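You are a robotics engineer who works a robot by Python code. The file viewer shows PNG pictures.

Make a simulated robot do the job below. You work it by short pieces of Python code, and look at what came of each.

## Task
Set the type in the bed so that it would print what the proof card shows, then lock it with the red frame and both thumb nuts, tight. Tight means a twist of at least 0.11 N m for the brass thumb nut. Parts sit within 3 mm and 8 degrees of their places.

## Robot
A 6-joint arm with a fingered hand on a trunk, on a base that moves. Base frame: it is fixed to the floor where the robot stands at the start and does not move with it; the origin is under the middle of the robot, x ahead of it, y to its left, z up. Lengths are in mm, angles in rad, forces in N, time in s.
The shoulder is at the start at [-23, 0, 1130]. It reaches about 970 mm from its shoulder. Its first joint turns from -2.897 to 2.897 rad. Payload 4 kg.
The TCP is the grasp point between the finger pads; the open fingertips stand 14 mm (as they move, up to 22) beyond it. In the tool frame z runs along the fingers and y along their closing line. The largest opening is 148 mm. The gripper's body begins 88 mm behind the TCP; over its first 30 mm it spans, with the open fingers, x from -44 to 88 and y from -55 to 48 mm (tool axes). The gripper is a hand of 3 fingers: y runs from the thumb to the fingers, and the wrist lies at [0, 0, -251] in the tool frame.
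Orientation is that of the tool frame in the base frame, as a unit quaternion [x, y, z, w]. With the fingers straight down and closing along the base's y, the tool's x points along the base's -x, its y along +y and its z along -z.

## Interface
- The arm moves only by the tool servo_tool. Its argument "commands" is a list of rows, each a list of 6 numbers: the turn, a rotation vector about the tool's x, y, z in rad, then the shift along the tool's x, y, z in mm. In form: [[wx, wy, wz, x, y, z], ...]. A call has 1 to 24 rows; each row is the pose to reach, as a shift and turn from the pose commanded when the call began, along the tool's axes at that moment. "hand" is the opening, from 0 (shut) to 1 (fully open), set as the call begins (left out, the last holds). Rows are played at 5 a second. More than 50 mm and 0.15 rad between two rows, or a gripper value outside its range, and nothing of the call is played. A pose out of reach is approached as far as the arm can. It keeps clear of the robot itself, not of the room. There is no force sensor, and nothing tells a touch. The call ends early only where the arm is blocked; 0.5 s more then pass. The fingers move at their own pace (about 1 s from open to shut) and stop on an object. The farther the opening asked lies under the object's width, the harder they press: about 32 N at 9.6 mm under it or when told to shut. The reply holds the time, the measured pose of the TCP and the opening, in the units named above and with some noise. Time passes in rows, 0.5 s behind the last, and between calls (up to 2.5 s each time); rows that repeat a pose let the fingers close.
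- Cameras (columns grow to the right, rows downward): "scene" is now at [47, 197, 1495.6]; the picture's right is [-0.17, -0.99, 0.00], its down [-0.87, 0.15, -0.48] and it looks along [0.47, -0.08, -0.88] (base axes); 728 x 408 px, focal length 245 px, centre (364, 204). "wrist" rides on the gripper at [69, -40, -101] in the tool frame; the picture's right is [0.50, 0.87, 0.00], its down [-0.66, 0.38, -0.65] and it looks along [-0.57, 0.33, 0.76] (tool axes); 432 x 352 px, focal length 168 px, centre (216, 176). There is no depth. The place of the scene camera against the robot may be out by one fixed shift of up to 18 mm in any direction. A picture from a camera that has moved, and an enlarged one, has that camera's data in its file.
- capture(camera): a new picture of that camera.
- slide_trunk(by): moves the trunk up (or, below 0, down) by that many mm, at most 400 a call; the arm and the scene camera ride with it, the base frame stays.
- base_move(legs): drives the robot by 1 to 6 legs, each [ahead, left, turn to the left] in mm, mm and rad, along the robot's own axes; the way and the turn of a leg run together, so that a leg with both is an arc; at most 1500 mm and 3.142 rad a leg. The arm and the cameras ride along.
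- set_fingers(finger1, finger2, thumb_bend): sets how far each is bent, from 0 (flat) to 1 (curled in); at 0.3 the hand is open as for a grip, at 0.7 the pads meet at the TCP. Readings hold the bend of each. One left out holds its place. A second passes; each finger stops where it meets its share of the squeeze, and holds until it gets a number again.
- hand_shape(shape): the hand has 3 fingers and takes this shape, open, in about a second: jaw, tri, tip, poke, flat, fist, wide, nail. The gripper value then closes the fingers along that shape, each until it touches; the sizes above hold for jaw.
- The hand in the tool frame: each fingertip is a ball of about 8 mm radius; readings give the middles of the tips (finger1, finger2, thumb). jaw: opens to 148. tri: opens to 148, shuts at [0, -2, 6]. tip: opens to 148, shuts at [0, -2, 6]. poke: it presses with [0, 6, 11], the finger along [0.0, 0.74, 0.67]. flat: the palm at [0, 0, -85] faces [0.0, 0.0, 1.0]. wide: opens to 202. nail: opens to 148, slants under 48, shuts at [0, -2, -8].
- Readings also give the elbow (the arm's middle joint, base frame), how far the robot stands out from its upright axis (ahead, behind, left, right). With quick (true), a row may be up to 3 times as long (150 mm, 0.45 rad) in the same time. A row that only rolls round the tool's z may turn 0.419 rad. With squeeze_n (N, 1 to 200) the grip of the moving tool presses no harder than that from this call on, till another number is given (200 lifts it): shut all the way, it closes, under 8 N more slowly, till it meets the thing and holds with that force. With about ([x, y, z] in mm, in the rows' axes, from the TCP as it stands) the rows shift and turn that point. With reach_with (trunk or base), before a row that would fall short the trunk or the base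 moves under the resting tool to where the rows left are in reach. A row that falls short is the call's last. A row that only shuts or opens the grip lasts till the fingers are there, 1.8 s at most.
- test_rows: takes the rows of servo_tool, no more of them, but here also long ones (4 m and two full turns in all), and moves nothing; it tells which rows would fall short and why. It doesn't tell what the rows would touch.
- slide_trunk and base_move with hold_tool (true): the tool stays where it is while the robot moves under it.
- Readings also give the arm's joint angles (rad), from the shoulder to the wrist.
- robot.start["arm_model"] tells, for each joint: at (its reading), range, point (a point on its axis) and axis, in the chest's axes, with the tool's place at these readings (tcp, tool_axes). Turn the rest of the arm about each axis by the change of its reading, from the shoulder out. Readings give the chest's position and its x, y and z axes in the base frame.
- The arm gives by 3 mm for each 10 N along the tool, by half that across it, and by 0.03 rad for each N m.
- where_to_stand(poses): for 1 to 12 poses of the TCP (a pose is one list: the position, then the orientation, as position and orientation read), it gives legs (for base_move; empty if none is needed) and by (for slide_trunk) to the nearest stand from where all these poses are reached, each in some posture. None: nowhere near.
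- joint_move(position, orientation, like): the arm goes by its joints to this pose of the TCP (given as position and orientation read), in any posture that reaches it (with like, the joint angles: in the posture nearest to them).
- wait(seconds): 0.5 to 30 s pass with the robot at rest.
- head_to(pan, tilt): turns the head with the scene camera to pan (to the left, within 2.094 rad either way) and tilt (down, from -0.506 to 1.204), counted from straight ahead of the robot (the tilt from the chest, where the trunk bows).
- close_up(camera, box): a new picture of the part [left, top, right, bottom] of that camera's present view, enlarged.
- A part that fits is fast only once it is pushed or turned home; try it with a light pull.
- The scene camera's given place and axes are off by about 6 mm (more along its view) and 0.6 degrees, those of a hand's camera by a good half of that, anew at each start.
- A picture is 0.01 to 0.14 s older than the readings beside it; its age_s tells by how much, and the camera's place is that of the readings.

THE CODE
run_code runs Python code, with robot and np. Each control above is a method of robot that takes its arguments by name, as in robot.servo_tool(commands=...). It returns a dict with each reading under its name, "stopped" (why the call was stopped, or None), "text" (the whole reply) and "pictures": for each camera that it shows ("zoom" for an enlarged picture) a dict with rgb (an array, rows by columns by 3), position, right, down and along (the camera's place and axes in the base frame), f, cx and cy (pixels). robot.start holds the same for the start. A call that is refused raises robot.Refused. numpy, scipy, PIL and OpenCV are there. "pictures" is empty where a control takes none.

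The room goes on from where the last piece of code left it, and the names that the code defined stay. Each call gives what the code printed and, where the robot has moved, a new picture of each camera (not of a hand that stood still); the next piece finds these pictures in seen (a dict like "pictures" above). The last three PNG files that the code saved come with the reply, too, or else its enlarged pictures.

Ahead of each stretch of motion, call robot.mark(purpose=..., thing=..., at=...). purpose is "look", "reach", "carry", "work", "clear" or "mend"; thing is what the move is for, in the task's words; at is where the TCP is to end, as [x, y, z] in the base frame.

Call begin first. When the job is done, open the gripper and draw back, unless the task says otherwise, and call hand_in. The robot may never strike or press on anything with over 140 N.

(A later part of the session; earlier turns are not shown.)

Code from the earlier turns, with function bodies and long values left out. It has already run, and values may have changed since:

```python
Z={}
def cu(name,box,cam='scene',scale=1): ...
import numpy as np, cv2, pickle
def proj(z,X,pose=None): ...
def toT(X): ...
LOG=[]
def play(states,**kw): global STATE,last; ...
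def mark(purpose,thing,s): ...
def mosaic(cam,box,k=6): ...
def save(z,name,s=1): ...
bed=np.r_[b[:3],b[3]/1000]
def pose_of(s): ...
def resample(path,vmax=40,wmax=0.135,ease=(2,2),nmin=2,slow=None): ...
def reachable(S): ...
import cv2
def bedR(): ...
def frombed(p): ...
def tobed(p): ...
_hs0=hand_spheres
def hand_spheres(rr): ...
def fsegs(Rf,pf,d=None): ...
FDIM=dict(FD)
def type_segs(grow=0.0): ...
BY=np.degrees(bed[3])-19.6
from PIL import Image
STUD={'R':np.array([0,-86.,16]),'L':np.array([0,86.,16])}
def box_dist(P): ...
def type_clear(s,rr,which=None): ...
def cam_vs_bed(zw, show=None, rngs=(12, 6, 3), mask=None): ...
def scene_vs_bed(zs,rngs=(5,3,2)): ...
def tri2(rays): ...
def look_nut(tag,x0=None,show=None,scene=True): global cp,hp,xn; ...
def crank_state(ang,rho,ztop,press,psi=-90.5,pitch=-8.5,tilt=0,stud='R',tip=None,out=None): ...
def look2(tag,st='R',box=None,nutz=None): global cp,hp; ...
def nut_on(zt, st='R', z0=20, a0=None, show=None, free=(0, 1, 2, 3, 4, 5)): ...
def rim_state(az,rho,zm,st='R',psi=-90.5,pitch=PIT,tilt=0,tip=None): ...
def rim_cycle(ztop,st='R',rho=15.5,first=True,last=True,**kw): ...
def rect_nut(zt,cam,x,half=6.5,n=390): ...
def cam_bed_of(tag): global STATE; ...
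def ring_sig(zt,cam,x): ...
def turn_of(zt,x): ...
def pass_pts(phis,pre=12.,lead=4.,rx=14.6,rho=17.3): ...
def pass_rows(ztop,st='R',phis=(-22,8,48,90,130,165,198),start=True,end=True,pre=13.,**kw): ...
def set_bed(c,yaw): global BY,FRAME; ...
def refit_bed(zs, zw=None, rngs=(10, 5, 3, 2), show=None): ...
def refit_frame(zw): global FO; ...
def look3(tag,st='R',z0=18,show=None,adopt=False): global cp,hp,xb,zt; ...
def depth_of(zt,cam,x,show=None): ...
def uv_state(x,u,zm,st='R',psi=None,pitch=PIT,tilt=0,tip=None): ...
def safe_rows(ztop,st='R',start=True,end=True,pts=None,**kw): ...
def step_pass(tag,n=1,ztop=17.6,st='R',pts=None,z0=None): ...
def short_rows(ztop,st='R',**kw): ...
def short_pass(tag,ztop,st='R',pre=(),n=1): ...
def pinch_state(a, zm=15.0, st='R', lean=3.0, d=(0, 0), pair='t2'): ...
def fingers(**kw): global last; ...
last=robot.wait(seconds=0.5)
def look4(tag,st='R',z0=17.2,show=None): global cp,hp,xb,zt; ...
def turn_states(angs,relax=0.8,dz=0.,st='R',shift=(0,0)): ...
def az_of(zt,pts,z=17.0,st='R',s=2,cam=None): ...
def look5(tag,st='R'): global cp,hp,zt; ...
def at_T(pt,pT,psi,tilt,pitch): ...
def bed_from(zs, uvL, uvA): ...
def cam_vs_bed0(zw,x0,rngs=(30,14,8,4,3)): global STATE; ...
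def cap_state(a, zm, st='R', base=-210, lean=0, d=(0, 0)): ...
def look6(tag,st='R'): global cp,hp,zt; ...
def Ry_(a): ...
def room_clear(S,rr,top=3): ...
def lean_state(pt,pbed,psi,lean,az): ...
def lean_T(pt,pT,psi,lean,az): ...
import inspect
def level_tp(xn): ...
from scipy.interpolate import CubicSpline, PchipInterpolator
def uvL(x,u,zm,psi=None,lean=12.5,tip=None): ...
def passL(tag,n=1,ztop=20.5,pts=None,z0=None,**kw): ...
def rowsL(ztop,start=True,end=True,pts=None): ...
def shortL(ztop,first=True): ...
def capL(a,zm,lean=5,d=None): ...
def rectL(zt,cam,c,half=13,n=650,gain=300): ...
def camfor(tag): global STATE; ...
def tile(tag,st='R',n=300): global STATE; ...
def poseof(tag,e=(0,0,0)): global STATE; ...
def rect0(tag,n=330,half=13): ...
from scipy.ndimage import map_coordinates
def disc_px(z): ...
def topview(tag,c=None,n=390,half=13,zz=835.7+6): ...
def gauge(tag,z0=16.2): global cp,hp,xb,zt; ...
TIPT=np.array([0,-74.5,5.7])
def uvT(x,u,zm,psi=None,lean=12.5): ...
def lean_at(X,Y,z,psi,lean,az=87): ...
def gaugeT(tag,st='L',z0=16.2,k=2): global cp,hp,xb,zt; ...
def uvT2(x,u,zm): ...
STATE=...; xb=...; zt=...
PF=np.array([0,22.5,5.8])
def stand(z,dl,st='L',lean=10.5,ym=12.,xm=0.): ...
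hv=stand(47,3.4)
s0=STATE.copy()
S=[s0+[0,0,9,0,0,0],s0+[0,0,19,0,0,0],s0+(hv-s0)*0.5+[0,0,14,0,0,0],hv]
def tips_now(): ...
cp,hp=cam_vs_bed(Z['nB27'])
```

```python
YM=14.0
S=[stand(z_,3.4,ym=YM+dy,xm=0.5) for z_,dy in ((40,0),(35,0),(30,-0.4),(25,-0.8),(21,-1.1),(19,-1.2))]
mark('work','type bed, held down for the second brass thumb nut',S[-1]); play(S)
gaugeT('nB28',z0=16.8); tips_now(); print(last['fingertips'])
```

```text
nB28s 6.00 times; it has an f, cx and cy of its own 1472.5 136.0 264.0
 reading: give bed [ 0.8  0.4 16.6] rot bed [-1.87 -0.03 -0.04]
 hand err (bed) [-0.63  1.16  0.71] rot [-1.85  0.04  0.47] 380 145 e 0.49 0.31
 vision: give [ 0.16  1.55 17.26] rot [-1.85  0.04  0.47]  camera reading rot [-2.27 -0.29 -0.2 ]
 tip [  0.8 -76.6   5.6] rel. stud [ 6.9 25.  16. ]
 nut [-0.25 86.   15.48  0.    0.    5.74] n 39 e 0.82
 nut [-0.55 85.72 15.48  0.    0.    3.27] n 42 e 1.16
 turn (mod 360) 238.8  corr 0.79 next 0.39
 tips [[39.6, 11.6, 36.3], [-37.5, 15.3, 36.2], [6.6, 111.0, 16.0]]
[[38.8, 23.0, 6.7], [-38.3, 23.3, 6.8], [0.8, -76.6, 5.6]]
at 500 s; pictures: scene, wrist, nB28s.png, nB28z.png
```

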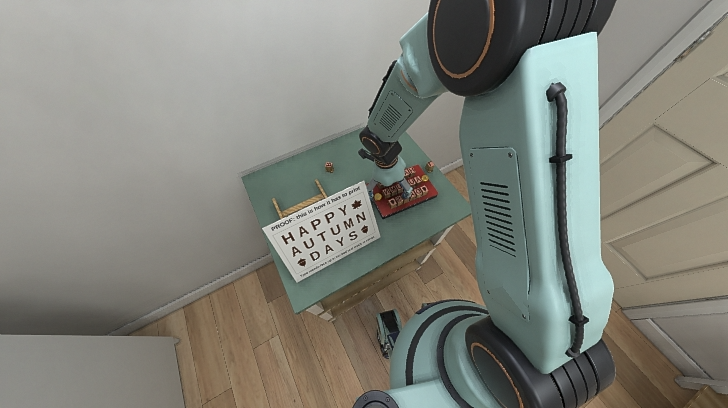

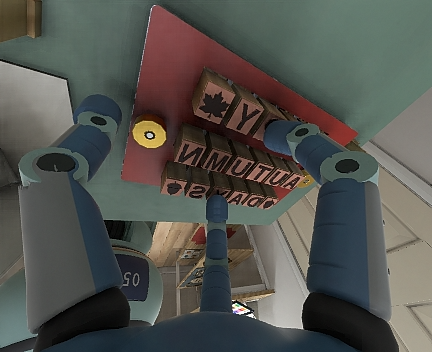

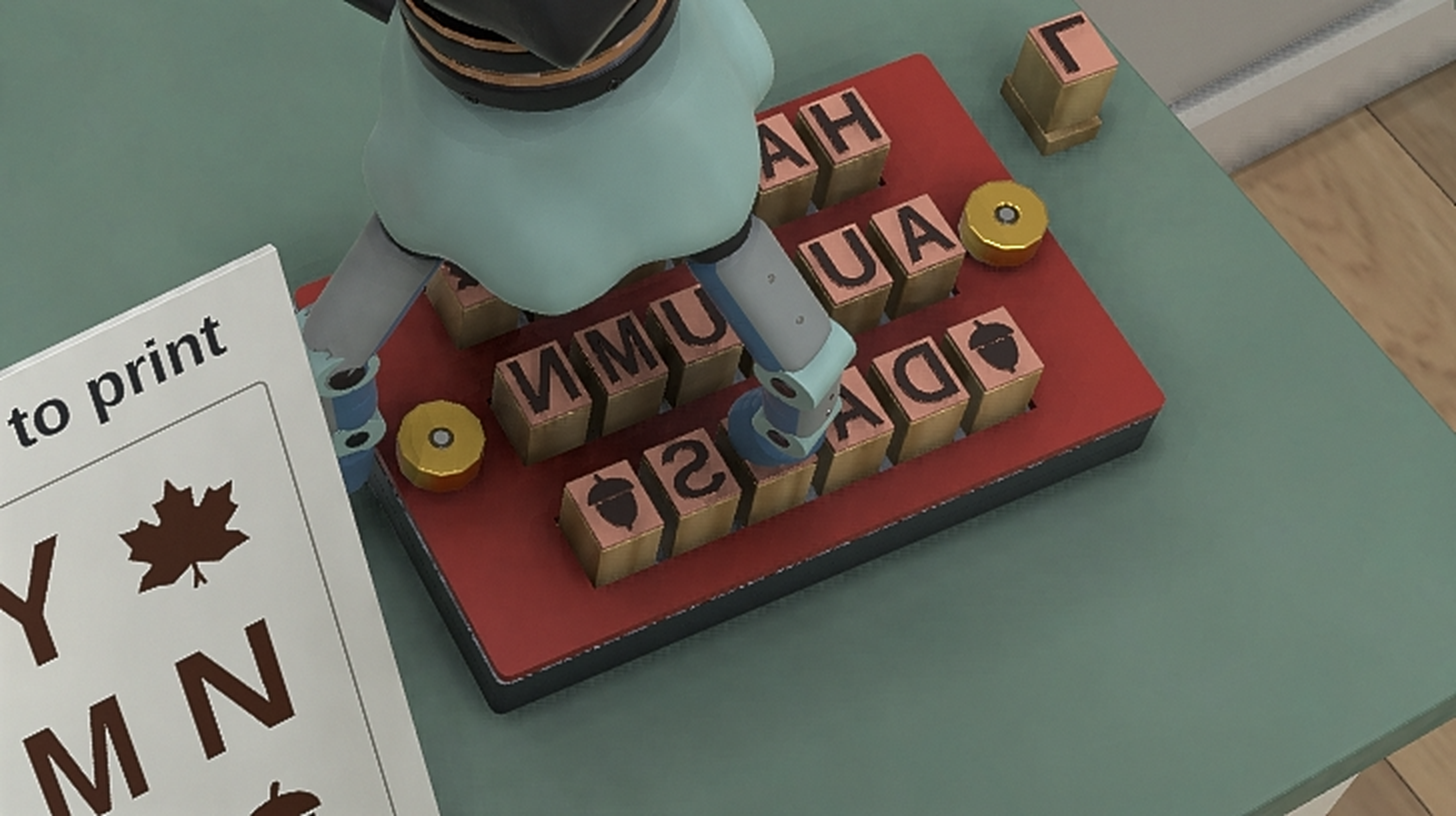

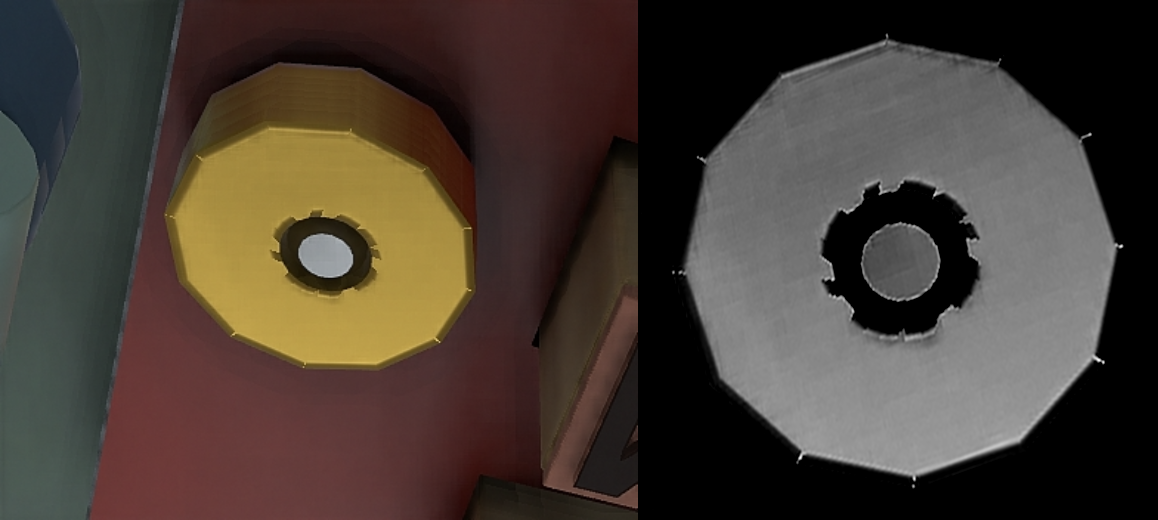

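```python
def st2(dl,z=20.5,lean=13): return stand(z,dl,ym=YM-1.5,xm=0.5,lean=lean)
S=[st2(2.6,19.8,11.8),st2(1.9)]
mark('work','second brass thumb nut',S[-1]); play(S)
fingers(thumb_bend=0.47)
gaugeT('nB29',z0=16.8); tips_now(); print(last['fingertips'])
```

```text
fingers [0.51, 0.48, 0.43] [(43.0, 4.3), (49.2, 5.3), (59.6, 5.9)] None
nB29s 6.00 times; it has an f, cx and cy of its own 1472.5 136.0 264.0
 reading: give bed [ 1.7  5.5 14.6] rot bed [-0.54 -0.1  -0.37]
 hand err (bed) [-0.3   1.44 -1.48] rot [-0.57 -0.15  0.19] 355 130 e 0.50 0.21
 vision: give [ 1.35  6.96 13.09] rot [-0.57 -0.15  0.19]  camera reading rot [-0.78 -0.5  -0.4 ]
 tip [  0.  -59.6   5.9] rel. stud [ 4.6 13.2 14.5]
 nut [-0.25 86.   15.4   0.    0.    2.28] n 33 e 0.46
 nut [-0.15 85.78 15.4   0.    0.    1.06] n 35 e 0.72
 turn (mod 360) 331.0  corr 0.31 next 0.20
 tips [[40.9, 22.7, 34.4], [-39.3, 16.3, 35.3], [4.4, 99.2, 14.5]]
[[38.9, 18.3, 4.3], [-41.1, 27.1, 5.3], [0.0, -59.6, 5.9]]
at 502 s; pictures: scene, wrist, nB29s.png, nB29z.png
```

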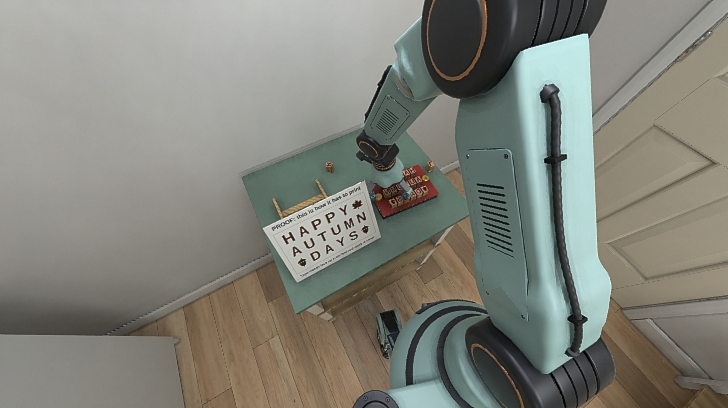

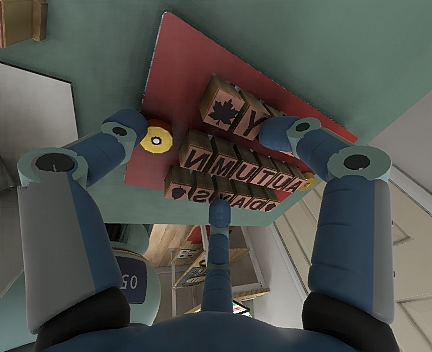

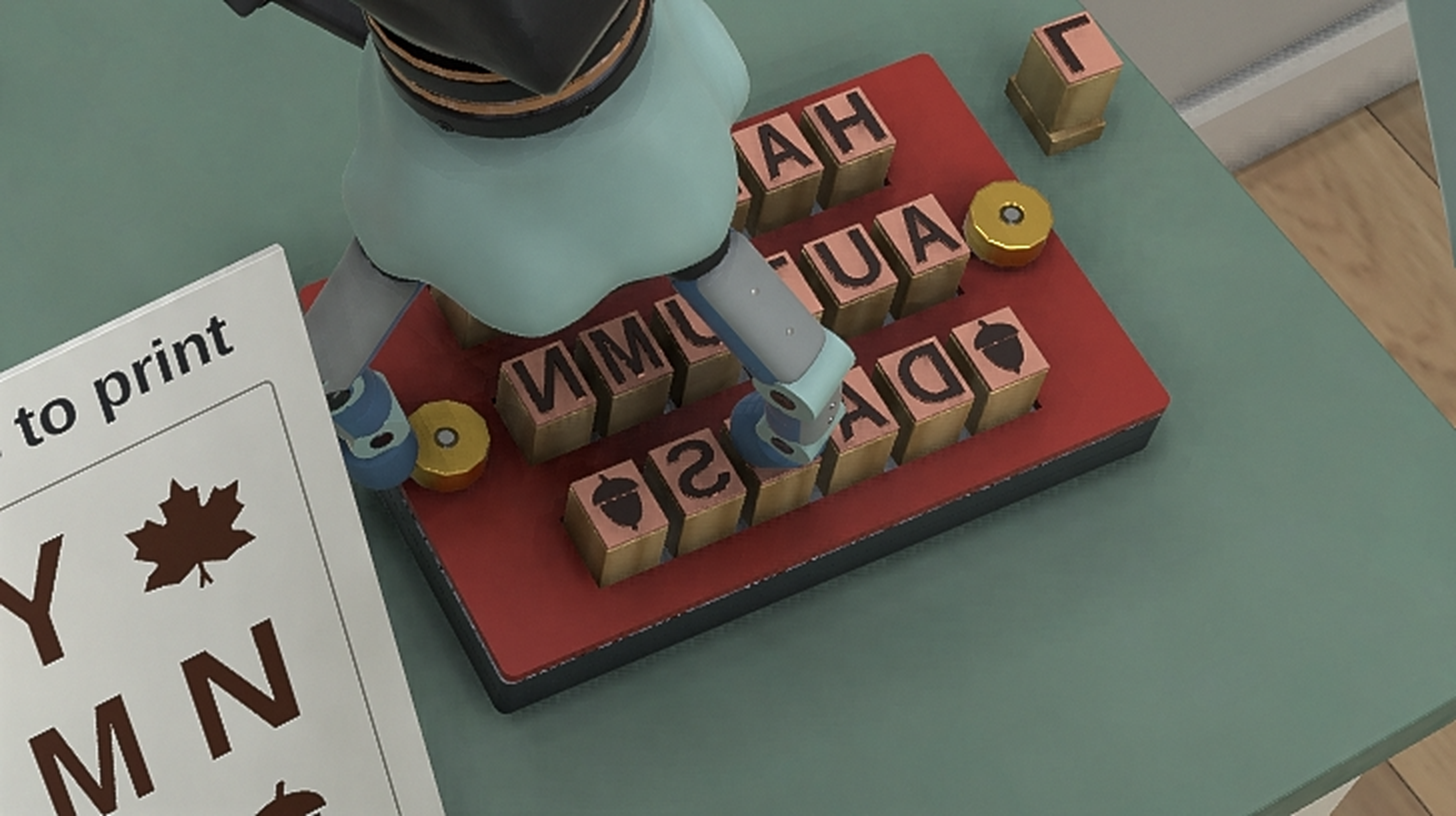

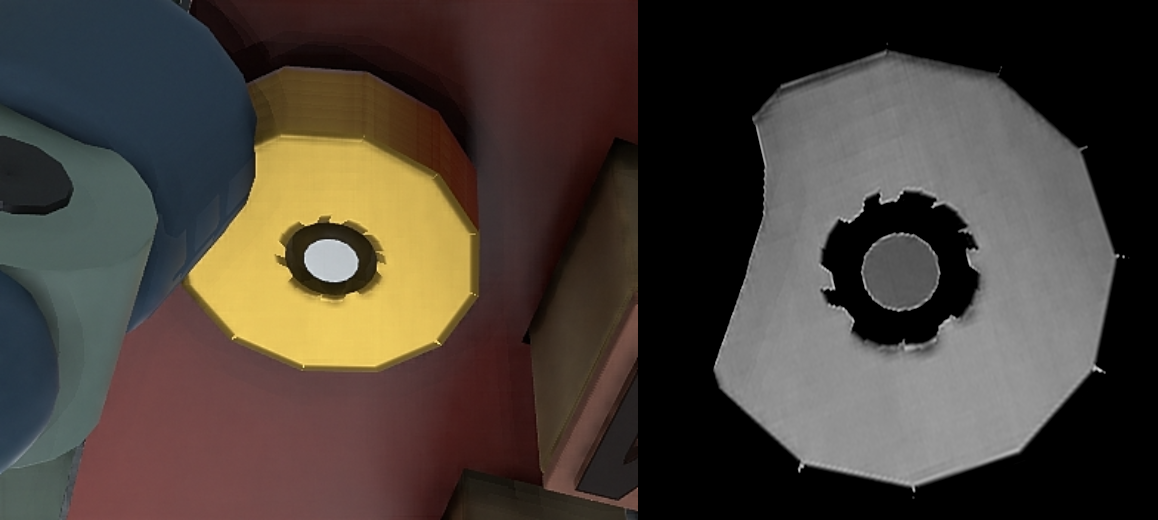

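```python
S=[st2(d_) for d_ in (3.1,4.4,5.7,7.0)]
mark('work','second brass thumb nut',S[-1]); play(S)
gaugeT('nB30',z0=16.8); tips_now(); print(last['fingertips'])
```

```text
nB30s 6.00 times; it has an f, cx and cy of its own 1472.5 136.0 264.0
 reading: give bed [ 0.8  6.6 16. ] rot bed [ 3.03 -0.65  0.66]
 hand err (bed) [-0.82 -0.89  0.13] rot [ 3.36 -1.03  1.16] 389 147 e 0.55 0.33
 vision: give [-0.04  5.72 16.1 ] rot [ 3.36 -1.03  1.16]  camera reading rot [ 2.98 -1.45  0.58]
 tip [  0.  -51.2   6.7] rel. stud [ 8.8  4.4 22.1]
 nut [-0.25 86.   15.44  0.    0.    1.73] n 20 e 0.36
 nut [-0.19 85.44 15.44  0.    0.    3.56] n 26 e 0.61
 turn (mod 360) 298.5  corr 0.35 next 0.14
 tips [[40.1, 11.0, 36.1], [-37.1, 22.0, 34.3], [8.5, 90.4, 22.1]]
[[39.7, 25.7, 5.9], [-38.2, 22.6, 6.3], [0.0, -51.2, 6.7]]
at 504 s; pictures: scene, wrist, nB30s.png, nB30z.png
```

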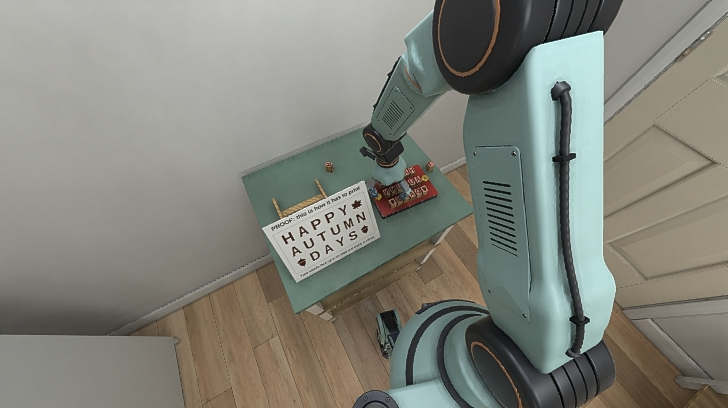

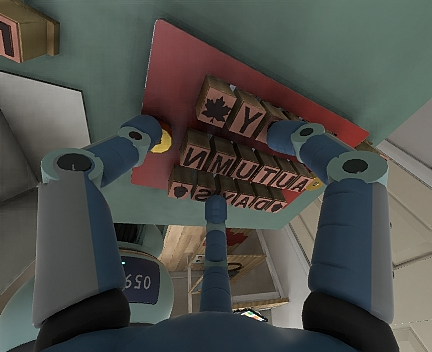

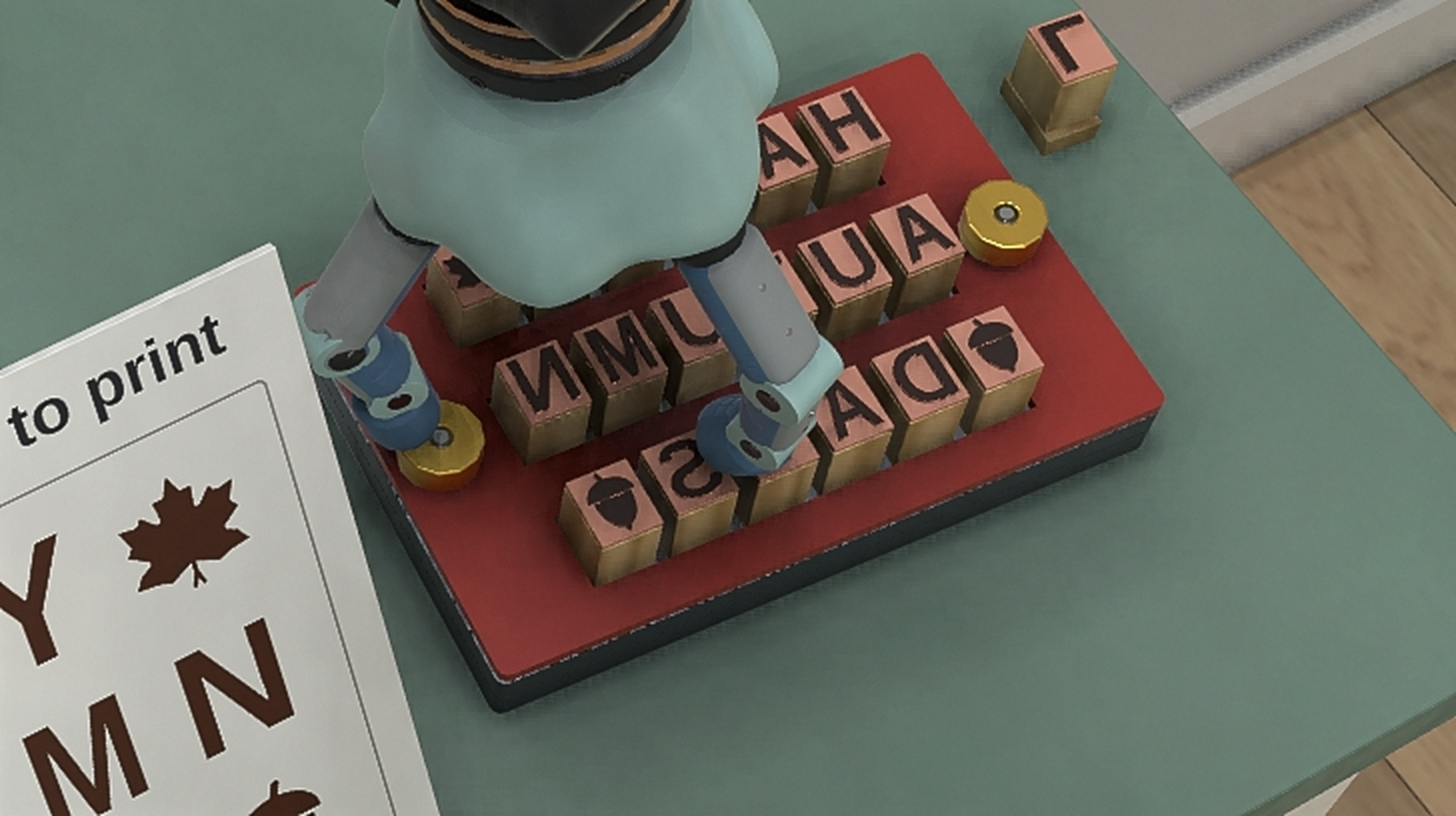

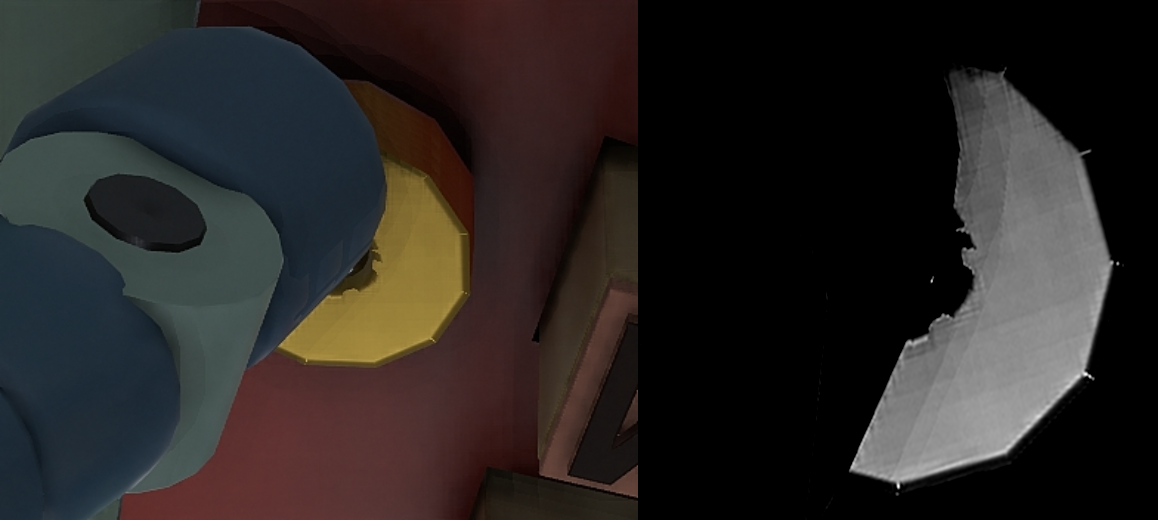

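```python
s0=STATE.copy(); dy=toT(bedR()@np.array([0,1.,0]))
S=[s0+np.r_[dy*a+[0,0,z_],0,0,0] for a,z_ in ((2,6),(3.5,14),(3.5,24),(1,38))]
print([room_clear([s],(45,45,52),1) for s in S])
mark('clear','second brass thumb nut',S[-1]); play(S)
gaugeT('nB31',z0=16.8); tips_now(); depth_of(zt,(bedR().T@cp[0],tobed(cp[1])),xb)
save(Z['nB31'],'w31')
```

```text
[[(37.8, 'card', 0, 27)], [(35.6, 'card', 0, 27)], [(35.8, 'card', 0, 27)], [(38.1, 'card', 0, 25)]]
nB31s 6.00 times; it has an f, cx and cy of its own 1472.5 136.0 264.0
 reading: give bed [ 0.  -1.5  1.9] rot bed [-0.15 -0.1   0.09]
 hand err (bed) [ 0.48  5.21 -0.74] rot [-0.22 -0.11  0.36] 448 160 e 0.55 0.22
 vision: give [0.49 3.67 1.12] rot [-0.22 -0.11  0.36]  camera reading rot [-0.41 -0.44  0.04]
 tip [  0.7 -48.9   5.5] rel. stud [10.2  0.2 43.7]
 nut [-0.25 86.   15.94  0.    0.    0.91] n 13 e 0.26
 nut [-0.47 86.39 15.94  0.    0.    4.07] n 31 e 0.58
 turn (mod 360) 148.0  corr 0.10 next 0.05
 tips [[40.2, 13.1, 60.1], [-37.2, 22.5, 59.5], [9.9, 86.2, 43.7]]
 bore [ 0.04 86.2   3.33] disc [-0.17 86.39  1.98] view [0.6  0.04] -> stud depth -0.39
at 505 s; pictures: scene, wrist, nB31s.png, nB31z.png, w31.png
```

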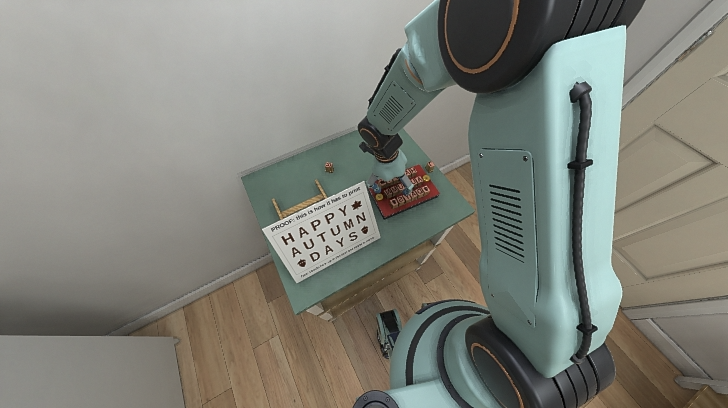

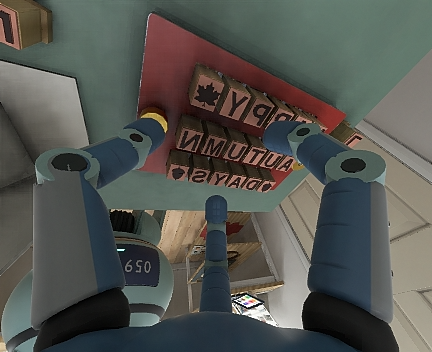

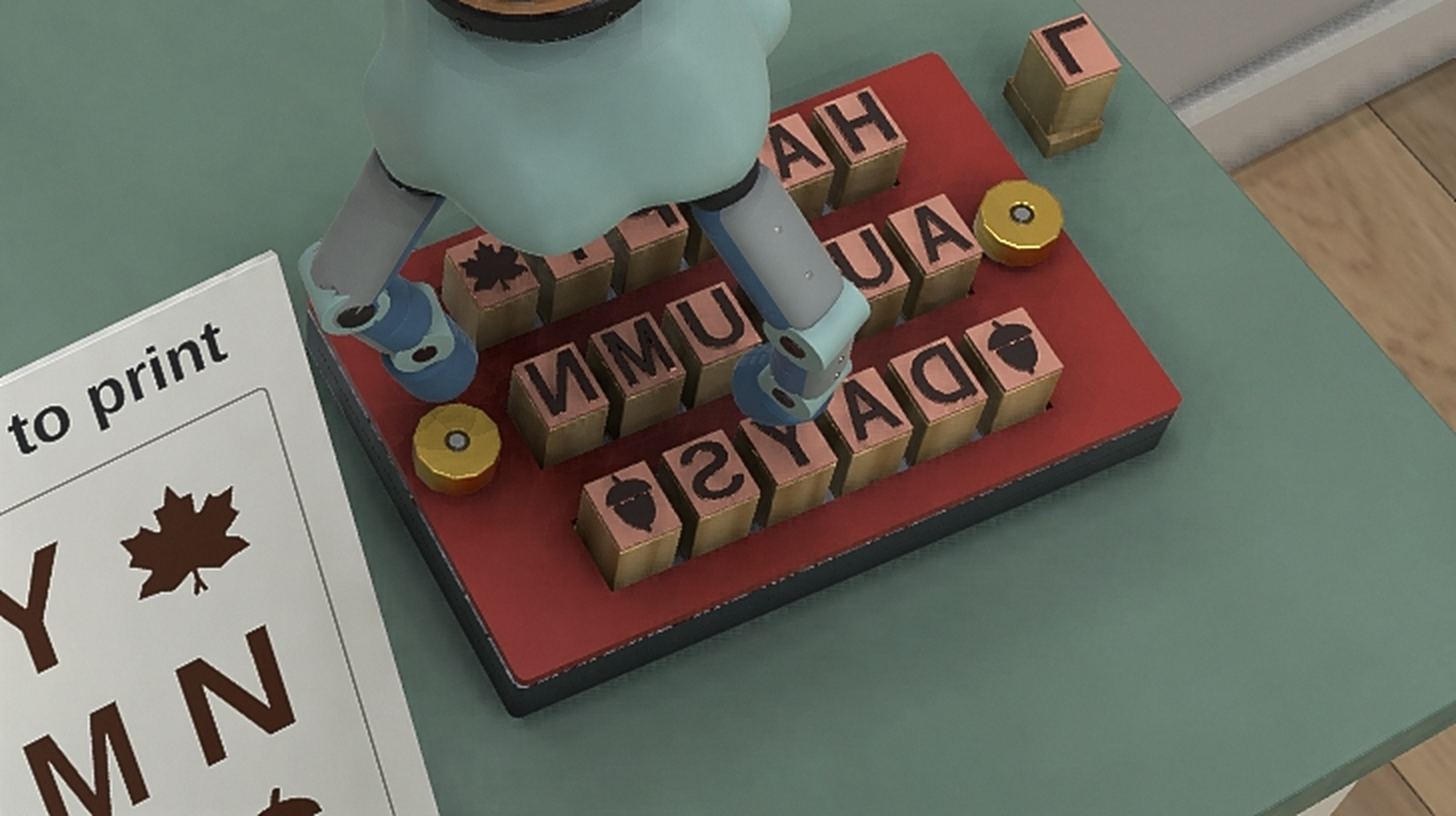

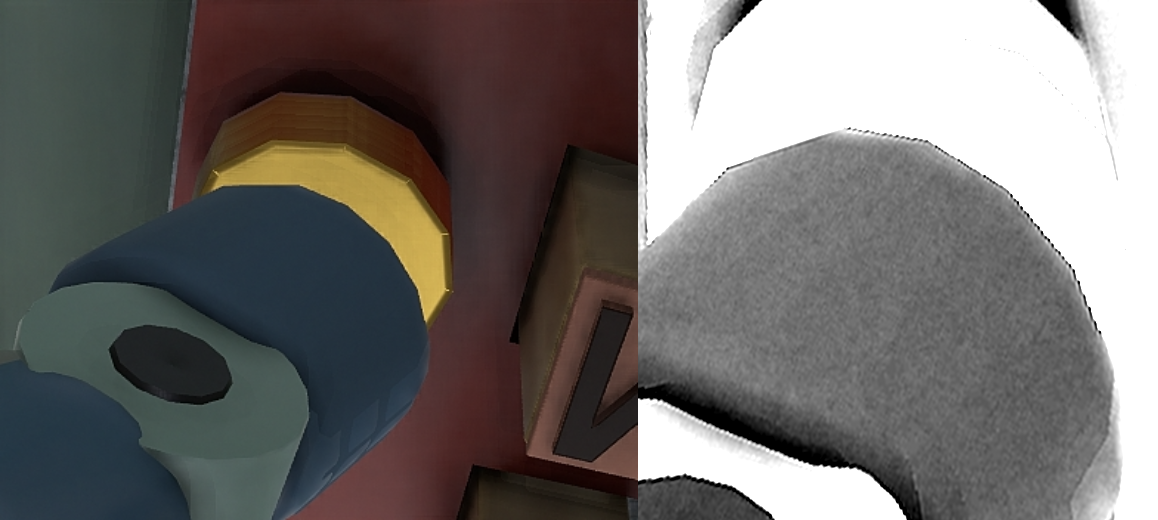

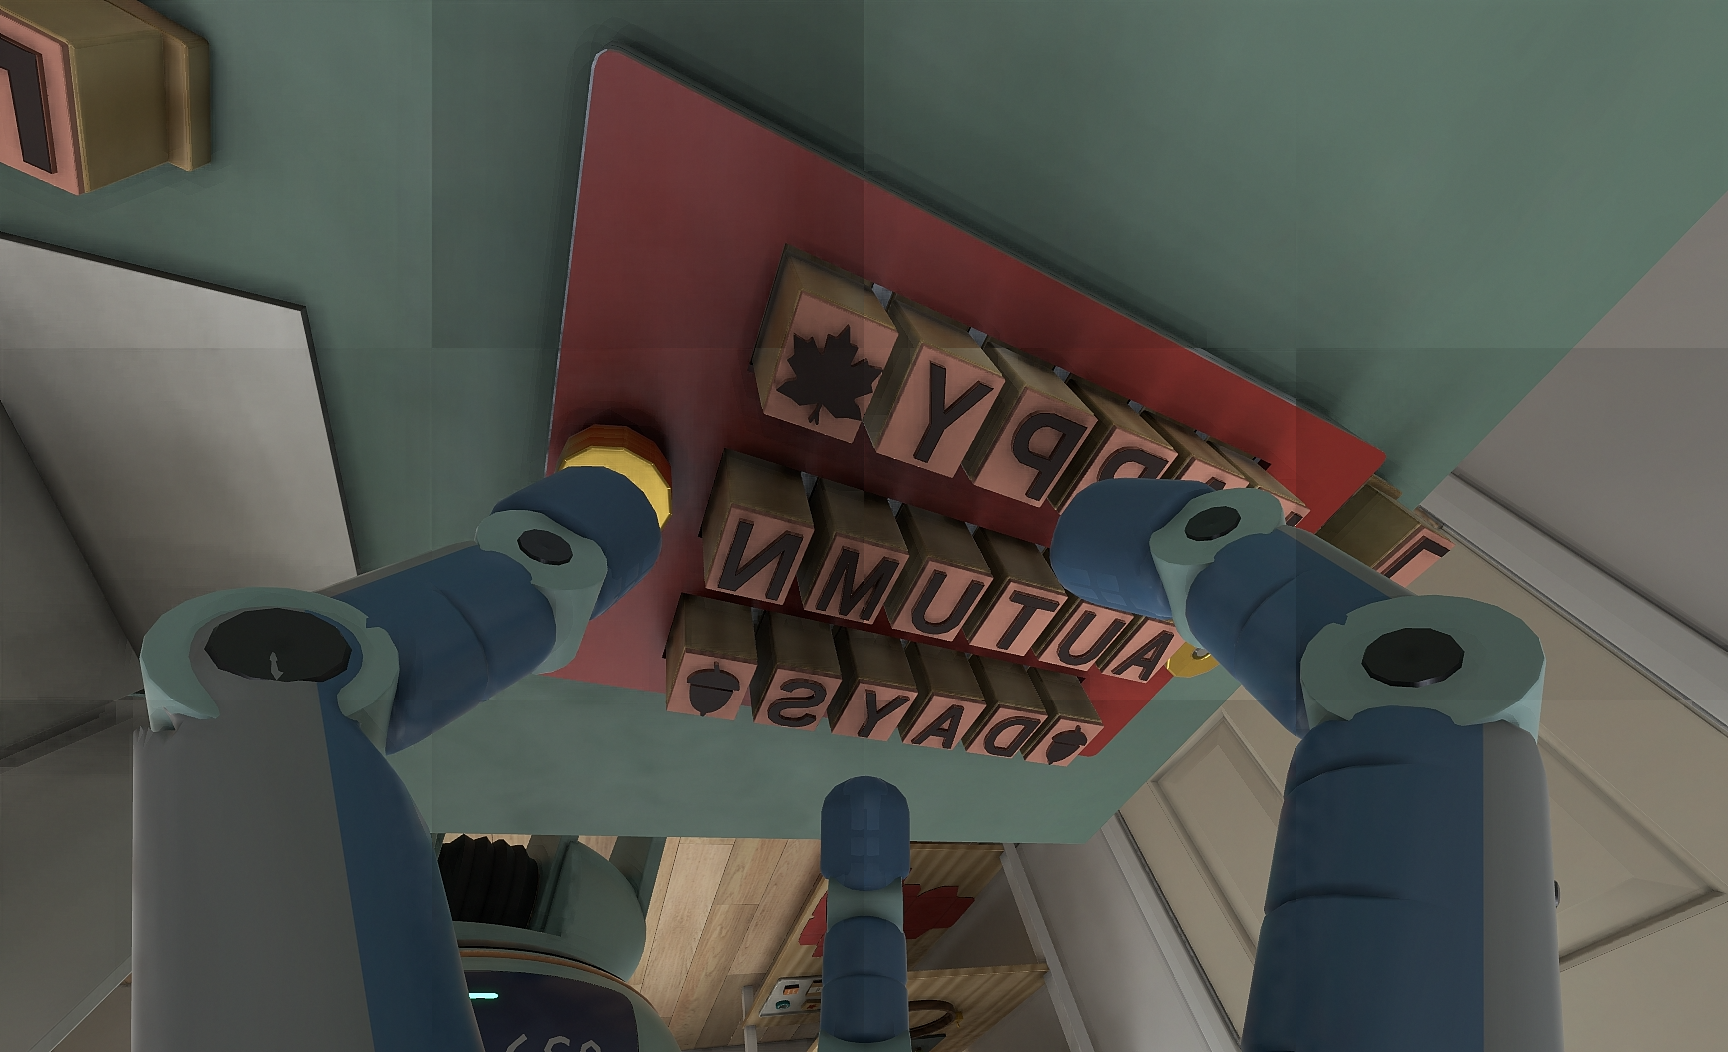

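```python
s0=STATE.copy(); e=np.array([425,-250,985,-268,0,0.])
K=np.array([s0,s0+[0,-3,22,0,0,1],[418,-140,945,-276,0,-7],[422,-200,975,-272,0,-3],e])
d=np.r_[0,np.cumsum(np.linalg.norm(np.diff(K[:,:3],axis=0),axis=1))]
S=resample(PchipInterpolator(d,K)(np.linspace(0,d[-1],300)),vmax=35,ease=(2,3))
print(len(S),room_clear(S,(100,100,100),2),room_clear([s0],(109,109,109),2),np.round(type_clear(s0,(75,75,75))[0],1),reachable(S))
mark('clear','type bed',e); play(S,hand=0.75)
print(last['fingertips'],last['finger_gap'])
zs=cu('fin',[366,152,446,220],'scene',2)
zw=mosaic('wrist',[0,0,432,264],4); save(zw,'finw')
```

```text
9 [(32.6, 'E', 0, 14), (33.2, 'card', 1, 18)] [(24.9, 'E', 0, 14), (38.1, 'card', 0, 25)] [29.4 30.3 34.8] every row is in reach
[[73.5, 41.3, 5.5], [-72.2, 42.0, 5.1], [-0.4, -82.8, 5.2]] 150.9
fin 6.00 times; it has an f, cx and cy of its own 1472.5 112.0 312.0
at 508 s; pictures: scene, wrist, fin.png, finw.png
```

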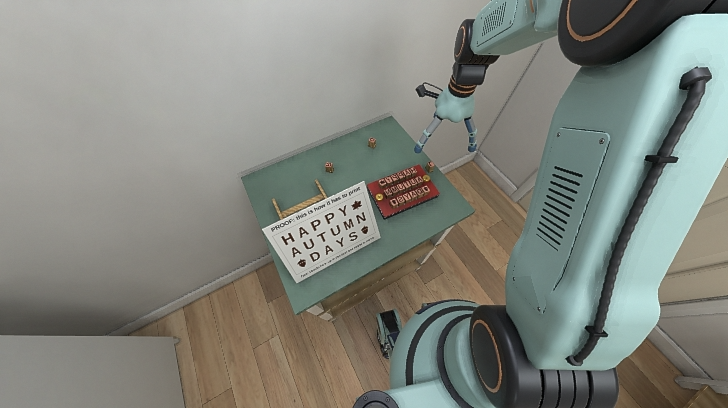

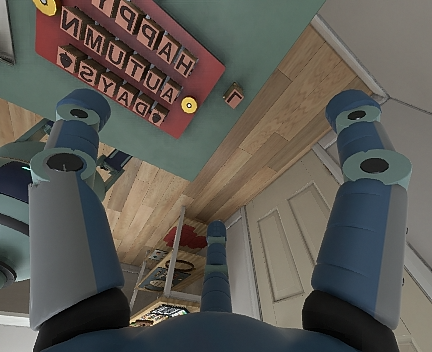

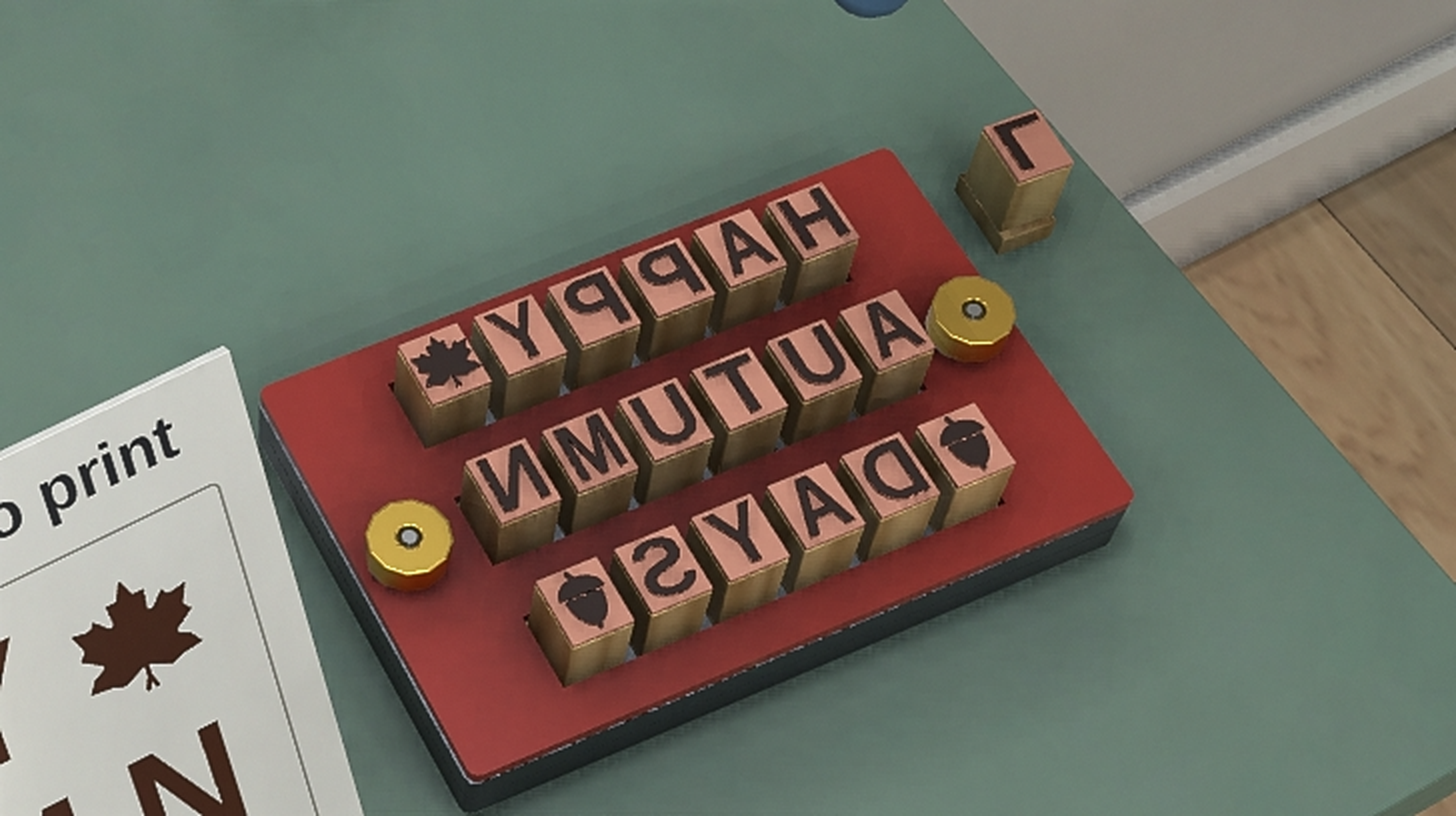

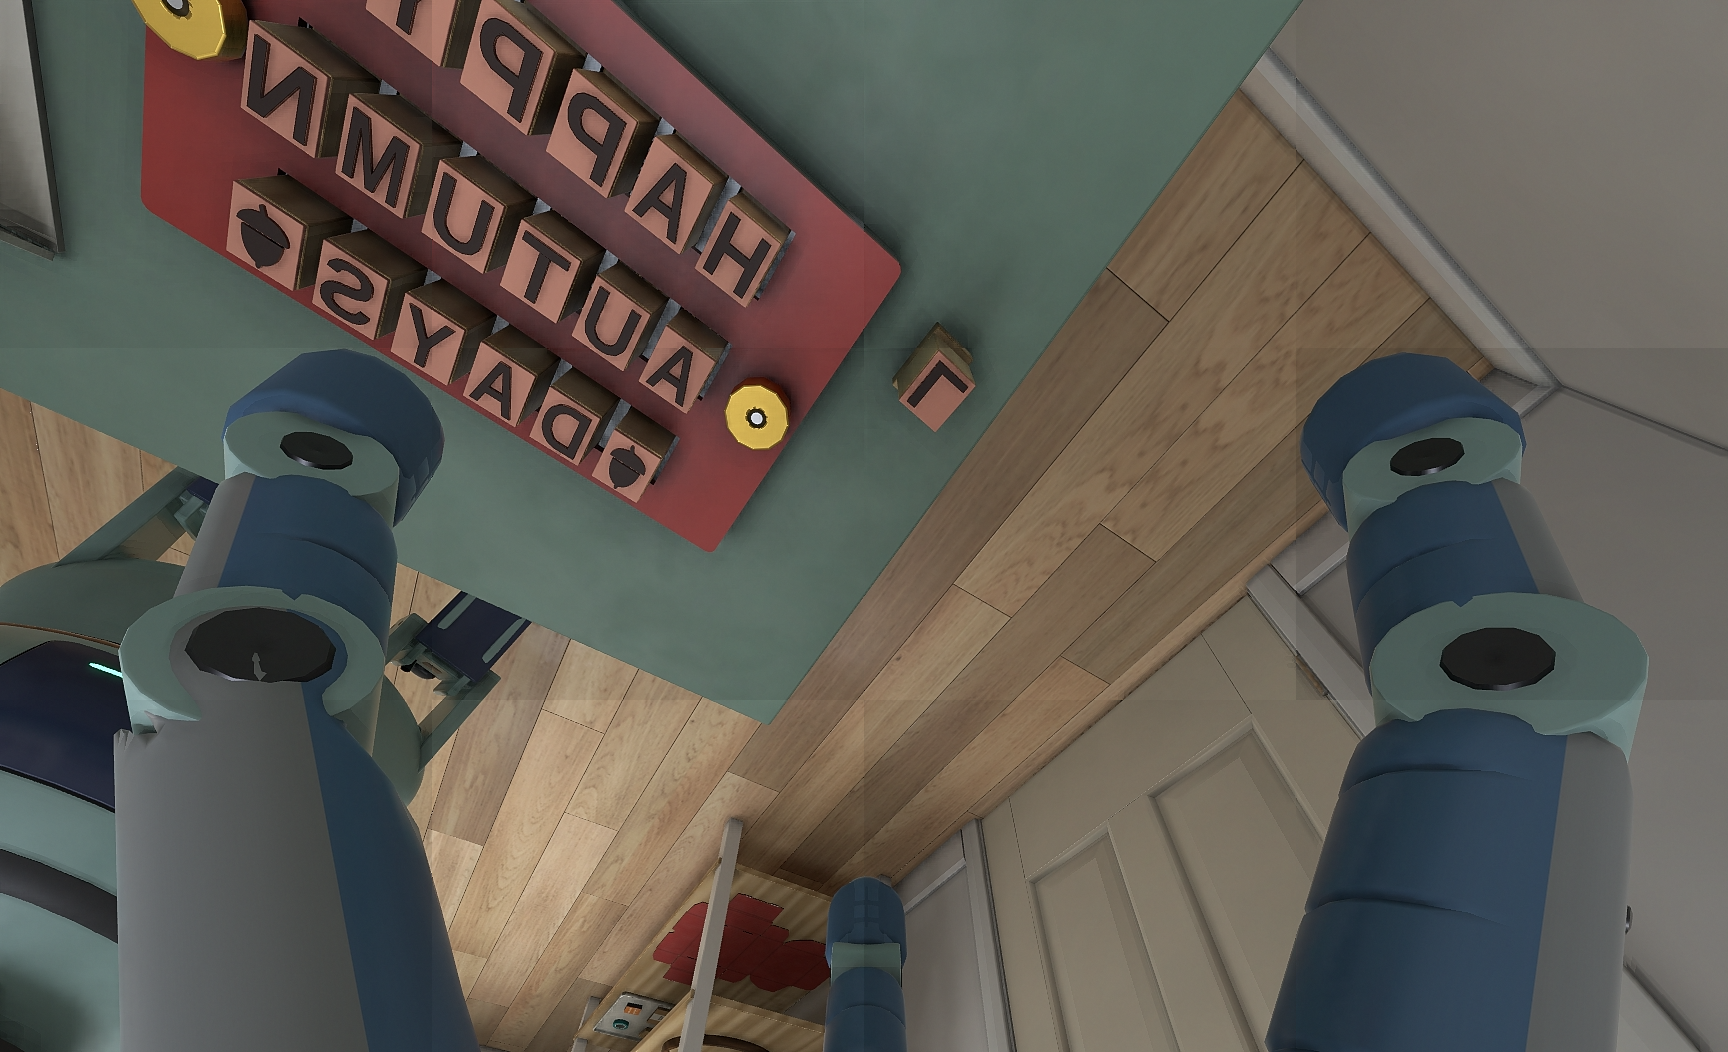

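```python
bed_from(Z['fin'],(409,537),(886,333))
cp,hp=cam_vs_bed(zw,rngs=(22,14,8,4,3)); cam=(bedR().T@cp[0],tobed(cp[1]))
out=[]
for st in 'RL':
    c=proj(zw,frombed(np.r_[STUD[st][:2],16])[None],cp)[0]
    u=(c[0]-zw['cx'])/zw['f']*168+216; v=(c[1]-zw['cy'])/zw['f']*168+176
    zt=mosaic('wrist',[u-35,max(v-28,1),u+35,max(v+28,57)],6); print(st)
    xa,xb=nut_on(zt,st,z0=17,free=(0,1,5))
    if st=='R': turn_of(zt,xb)
    out.append(rectL(zt,cam,xb[:3],n=420,gain=200))
Image.fromarray(np.hstack(out)).save('nuts.png')
# the print: type faces seen from above, mirrored; beside it the card
zs=Z['fin']; cps=scene_vs_bed(zs)
n=4.; gx=np.arange(70,-70,-1/n); gy=np.arange(-105,105,1/n); X,Y=np.meshgrid(gx,gy,indexing='ij')
q=proj(zs,frombed(np.c_[X.ravel(),Y.ravel(),np.full(X.size,24.6)]),cps)
pr=np.stack([map_coordinates(zs['rgb'][...,k].astype(float),[q[:,1]-.5,q[:,0]-.5],order=3).reshape(X.shape) for k in range(3)],2).clip(0,255).astype(np.uint8)
pr=np.ascontiguousarray(pr)
for r_ in range(3):
    for c_ in range(6):
        x0,y0=(r_-1)*40,(c_-2.5)*22.6
        cv2.rectangle(pr,(int((y0-8.95+105)*n),int((70-x0-10.45)*n)),(int((y0+8.95+105)*n),int((70-x0+10.45)*n)),(0,255,0),1)
zc=cu('cardf',[240,175,420,285],'scene',1)['rgb']; zc=cv2.resize(zc,None,fx=pr.shape[0]/zc.shape[0],fy=pr.shape[0]/zc.shape[0])
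Image.fromarray(np.hstack([pr,zc[:pr.shape[0]]])).save('print.png')
zo=cu('all',[235,105,485,320],'scene',2)
```

```text
bed moved [ 0.62 -0.15  0.39] now T [ 407.92 -133.58] yaw -4.56 431 325 e 0.18 | from the start 13.8 mm -4.0 deg
 hand err (bed) [ 2.37 -0.28  0.61] rot [-0.28  0.52  0.32] 456 98 e 0.35 0.19
R
 nut [ -0.25 -85.9   16.04   0.     0.    24.07] n 45 e 0.35
 nut [ -0.2  -86.14  16.04   0.     0.    24.74] n 45 e 0.27
 turn (mod 360) 307.3  corr 0.44 next 0.41
L
 nut [-0.25 86.   15.95  0.    0.   -1.3 ] n 32 e 0.35
 nut [-0.2  86.05 15.95  0.    0.   -0.76] n 32 e 0.35
 scene cam shift [ 0.1  -0.14  1.61 -0.3 ] 428 334 e 0.31
cardf 3.71 times; it has an f, cx and cy of its own 910.3 490.1 107.6
all 1.90 times; it has an f, cx and cy of its own 465.7 371.6 187.9
at 508 s; pictures: cardf.png, print.png, all.png
```

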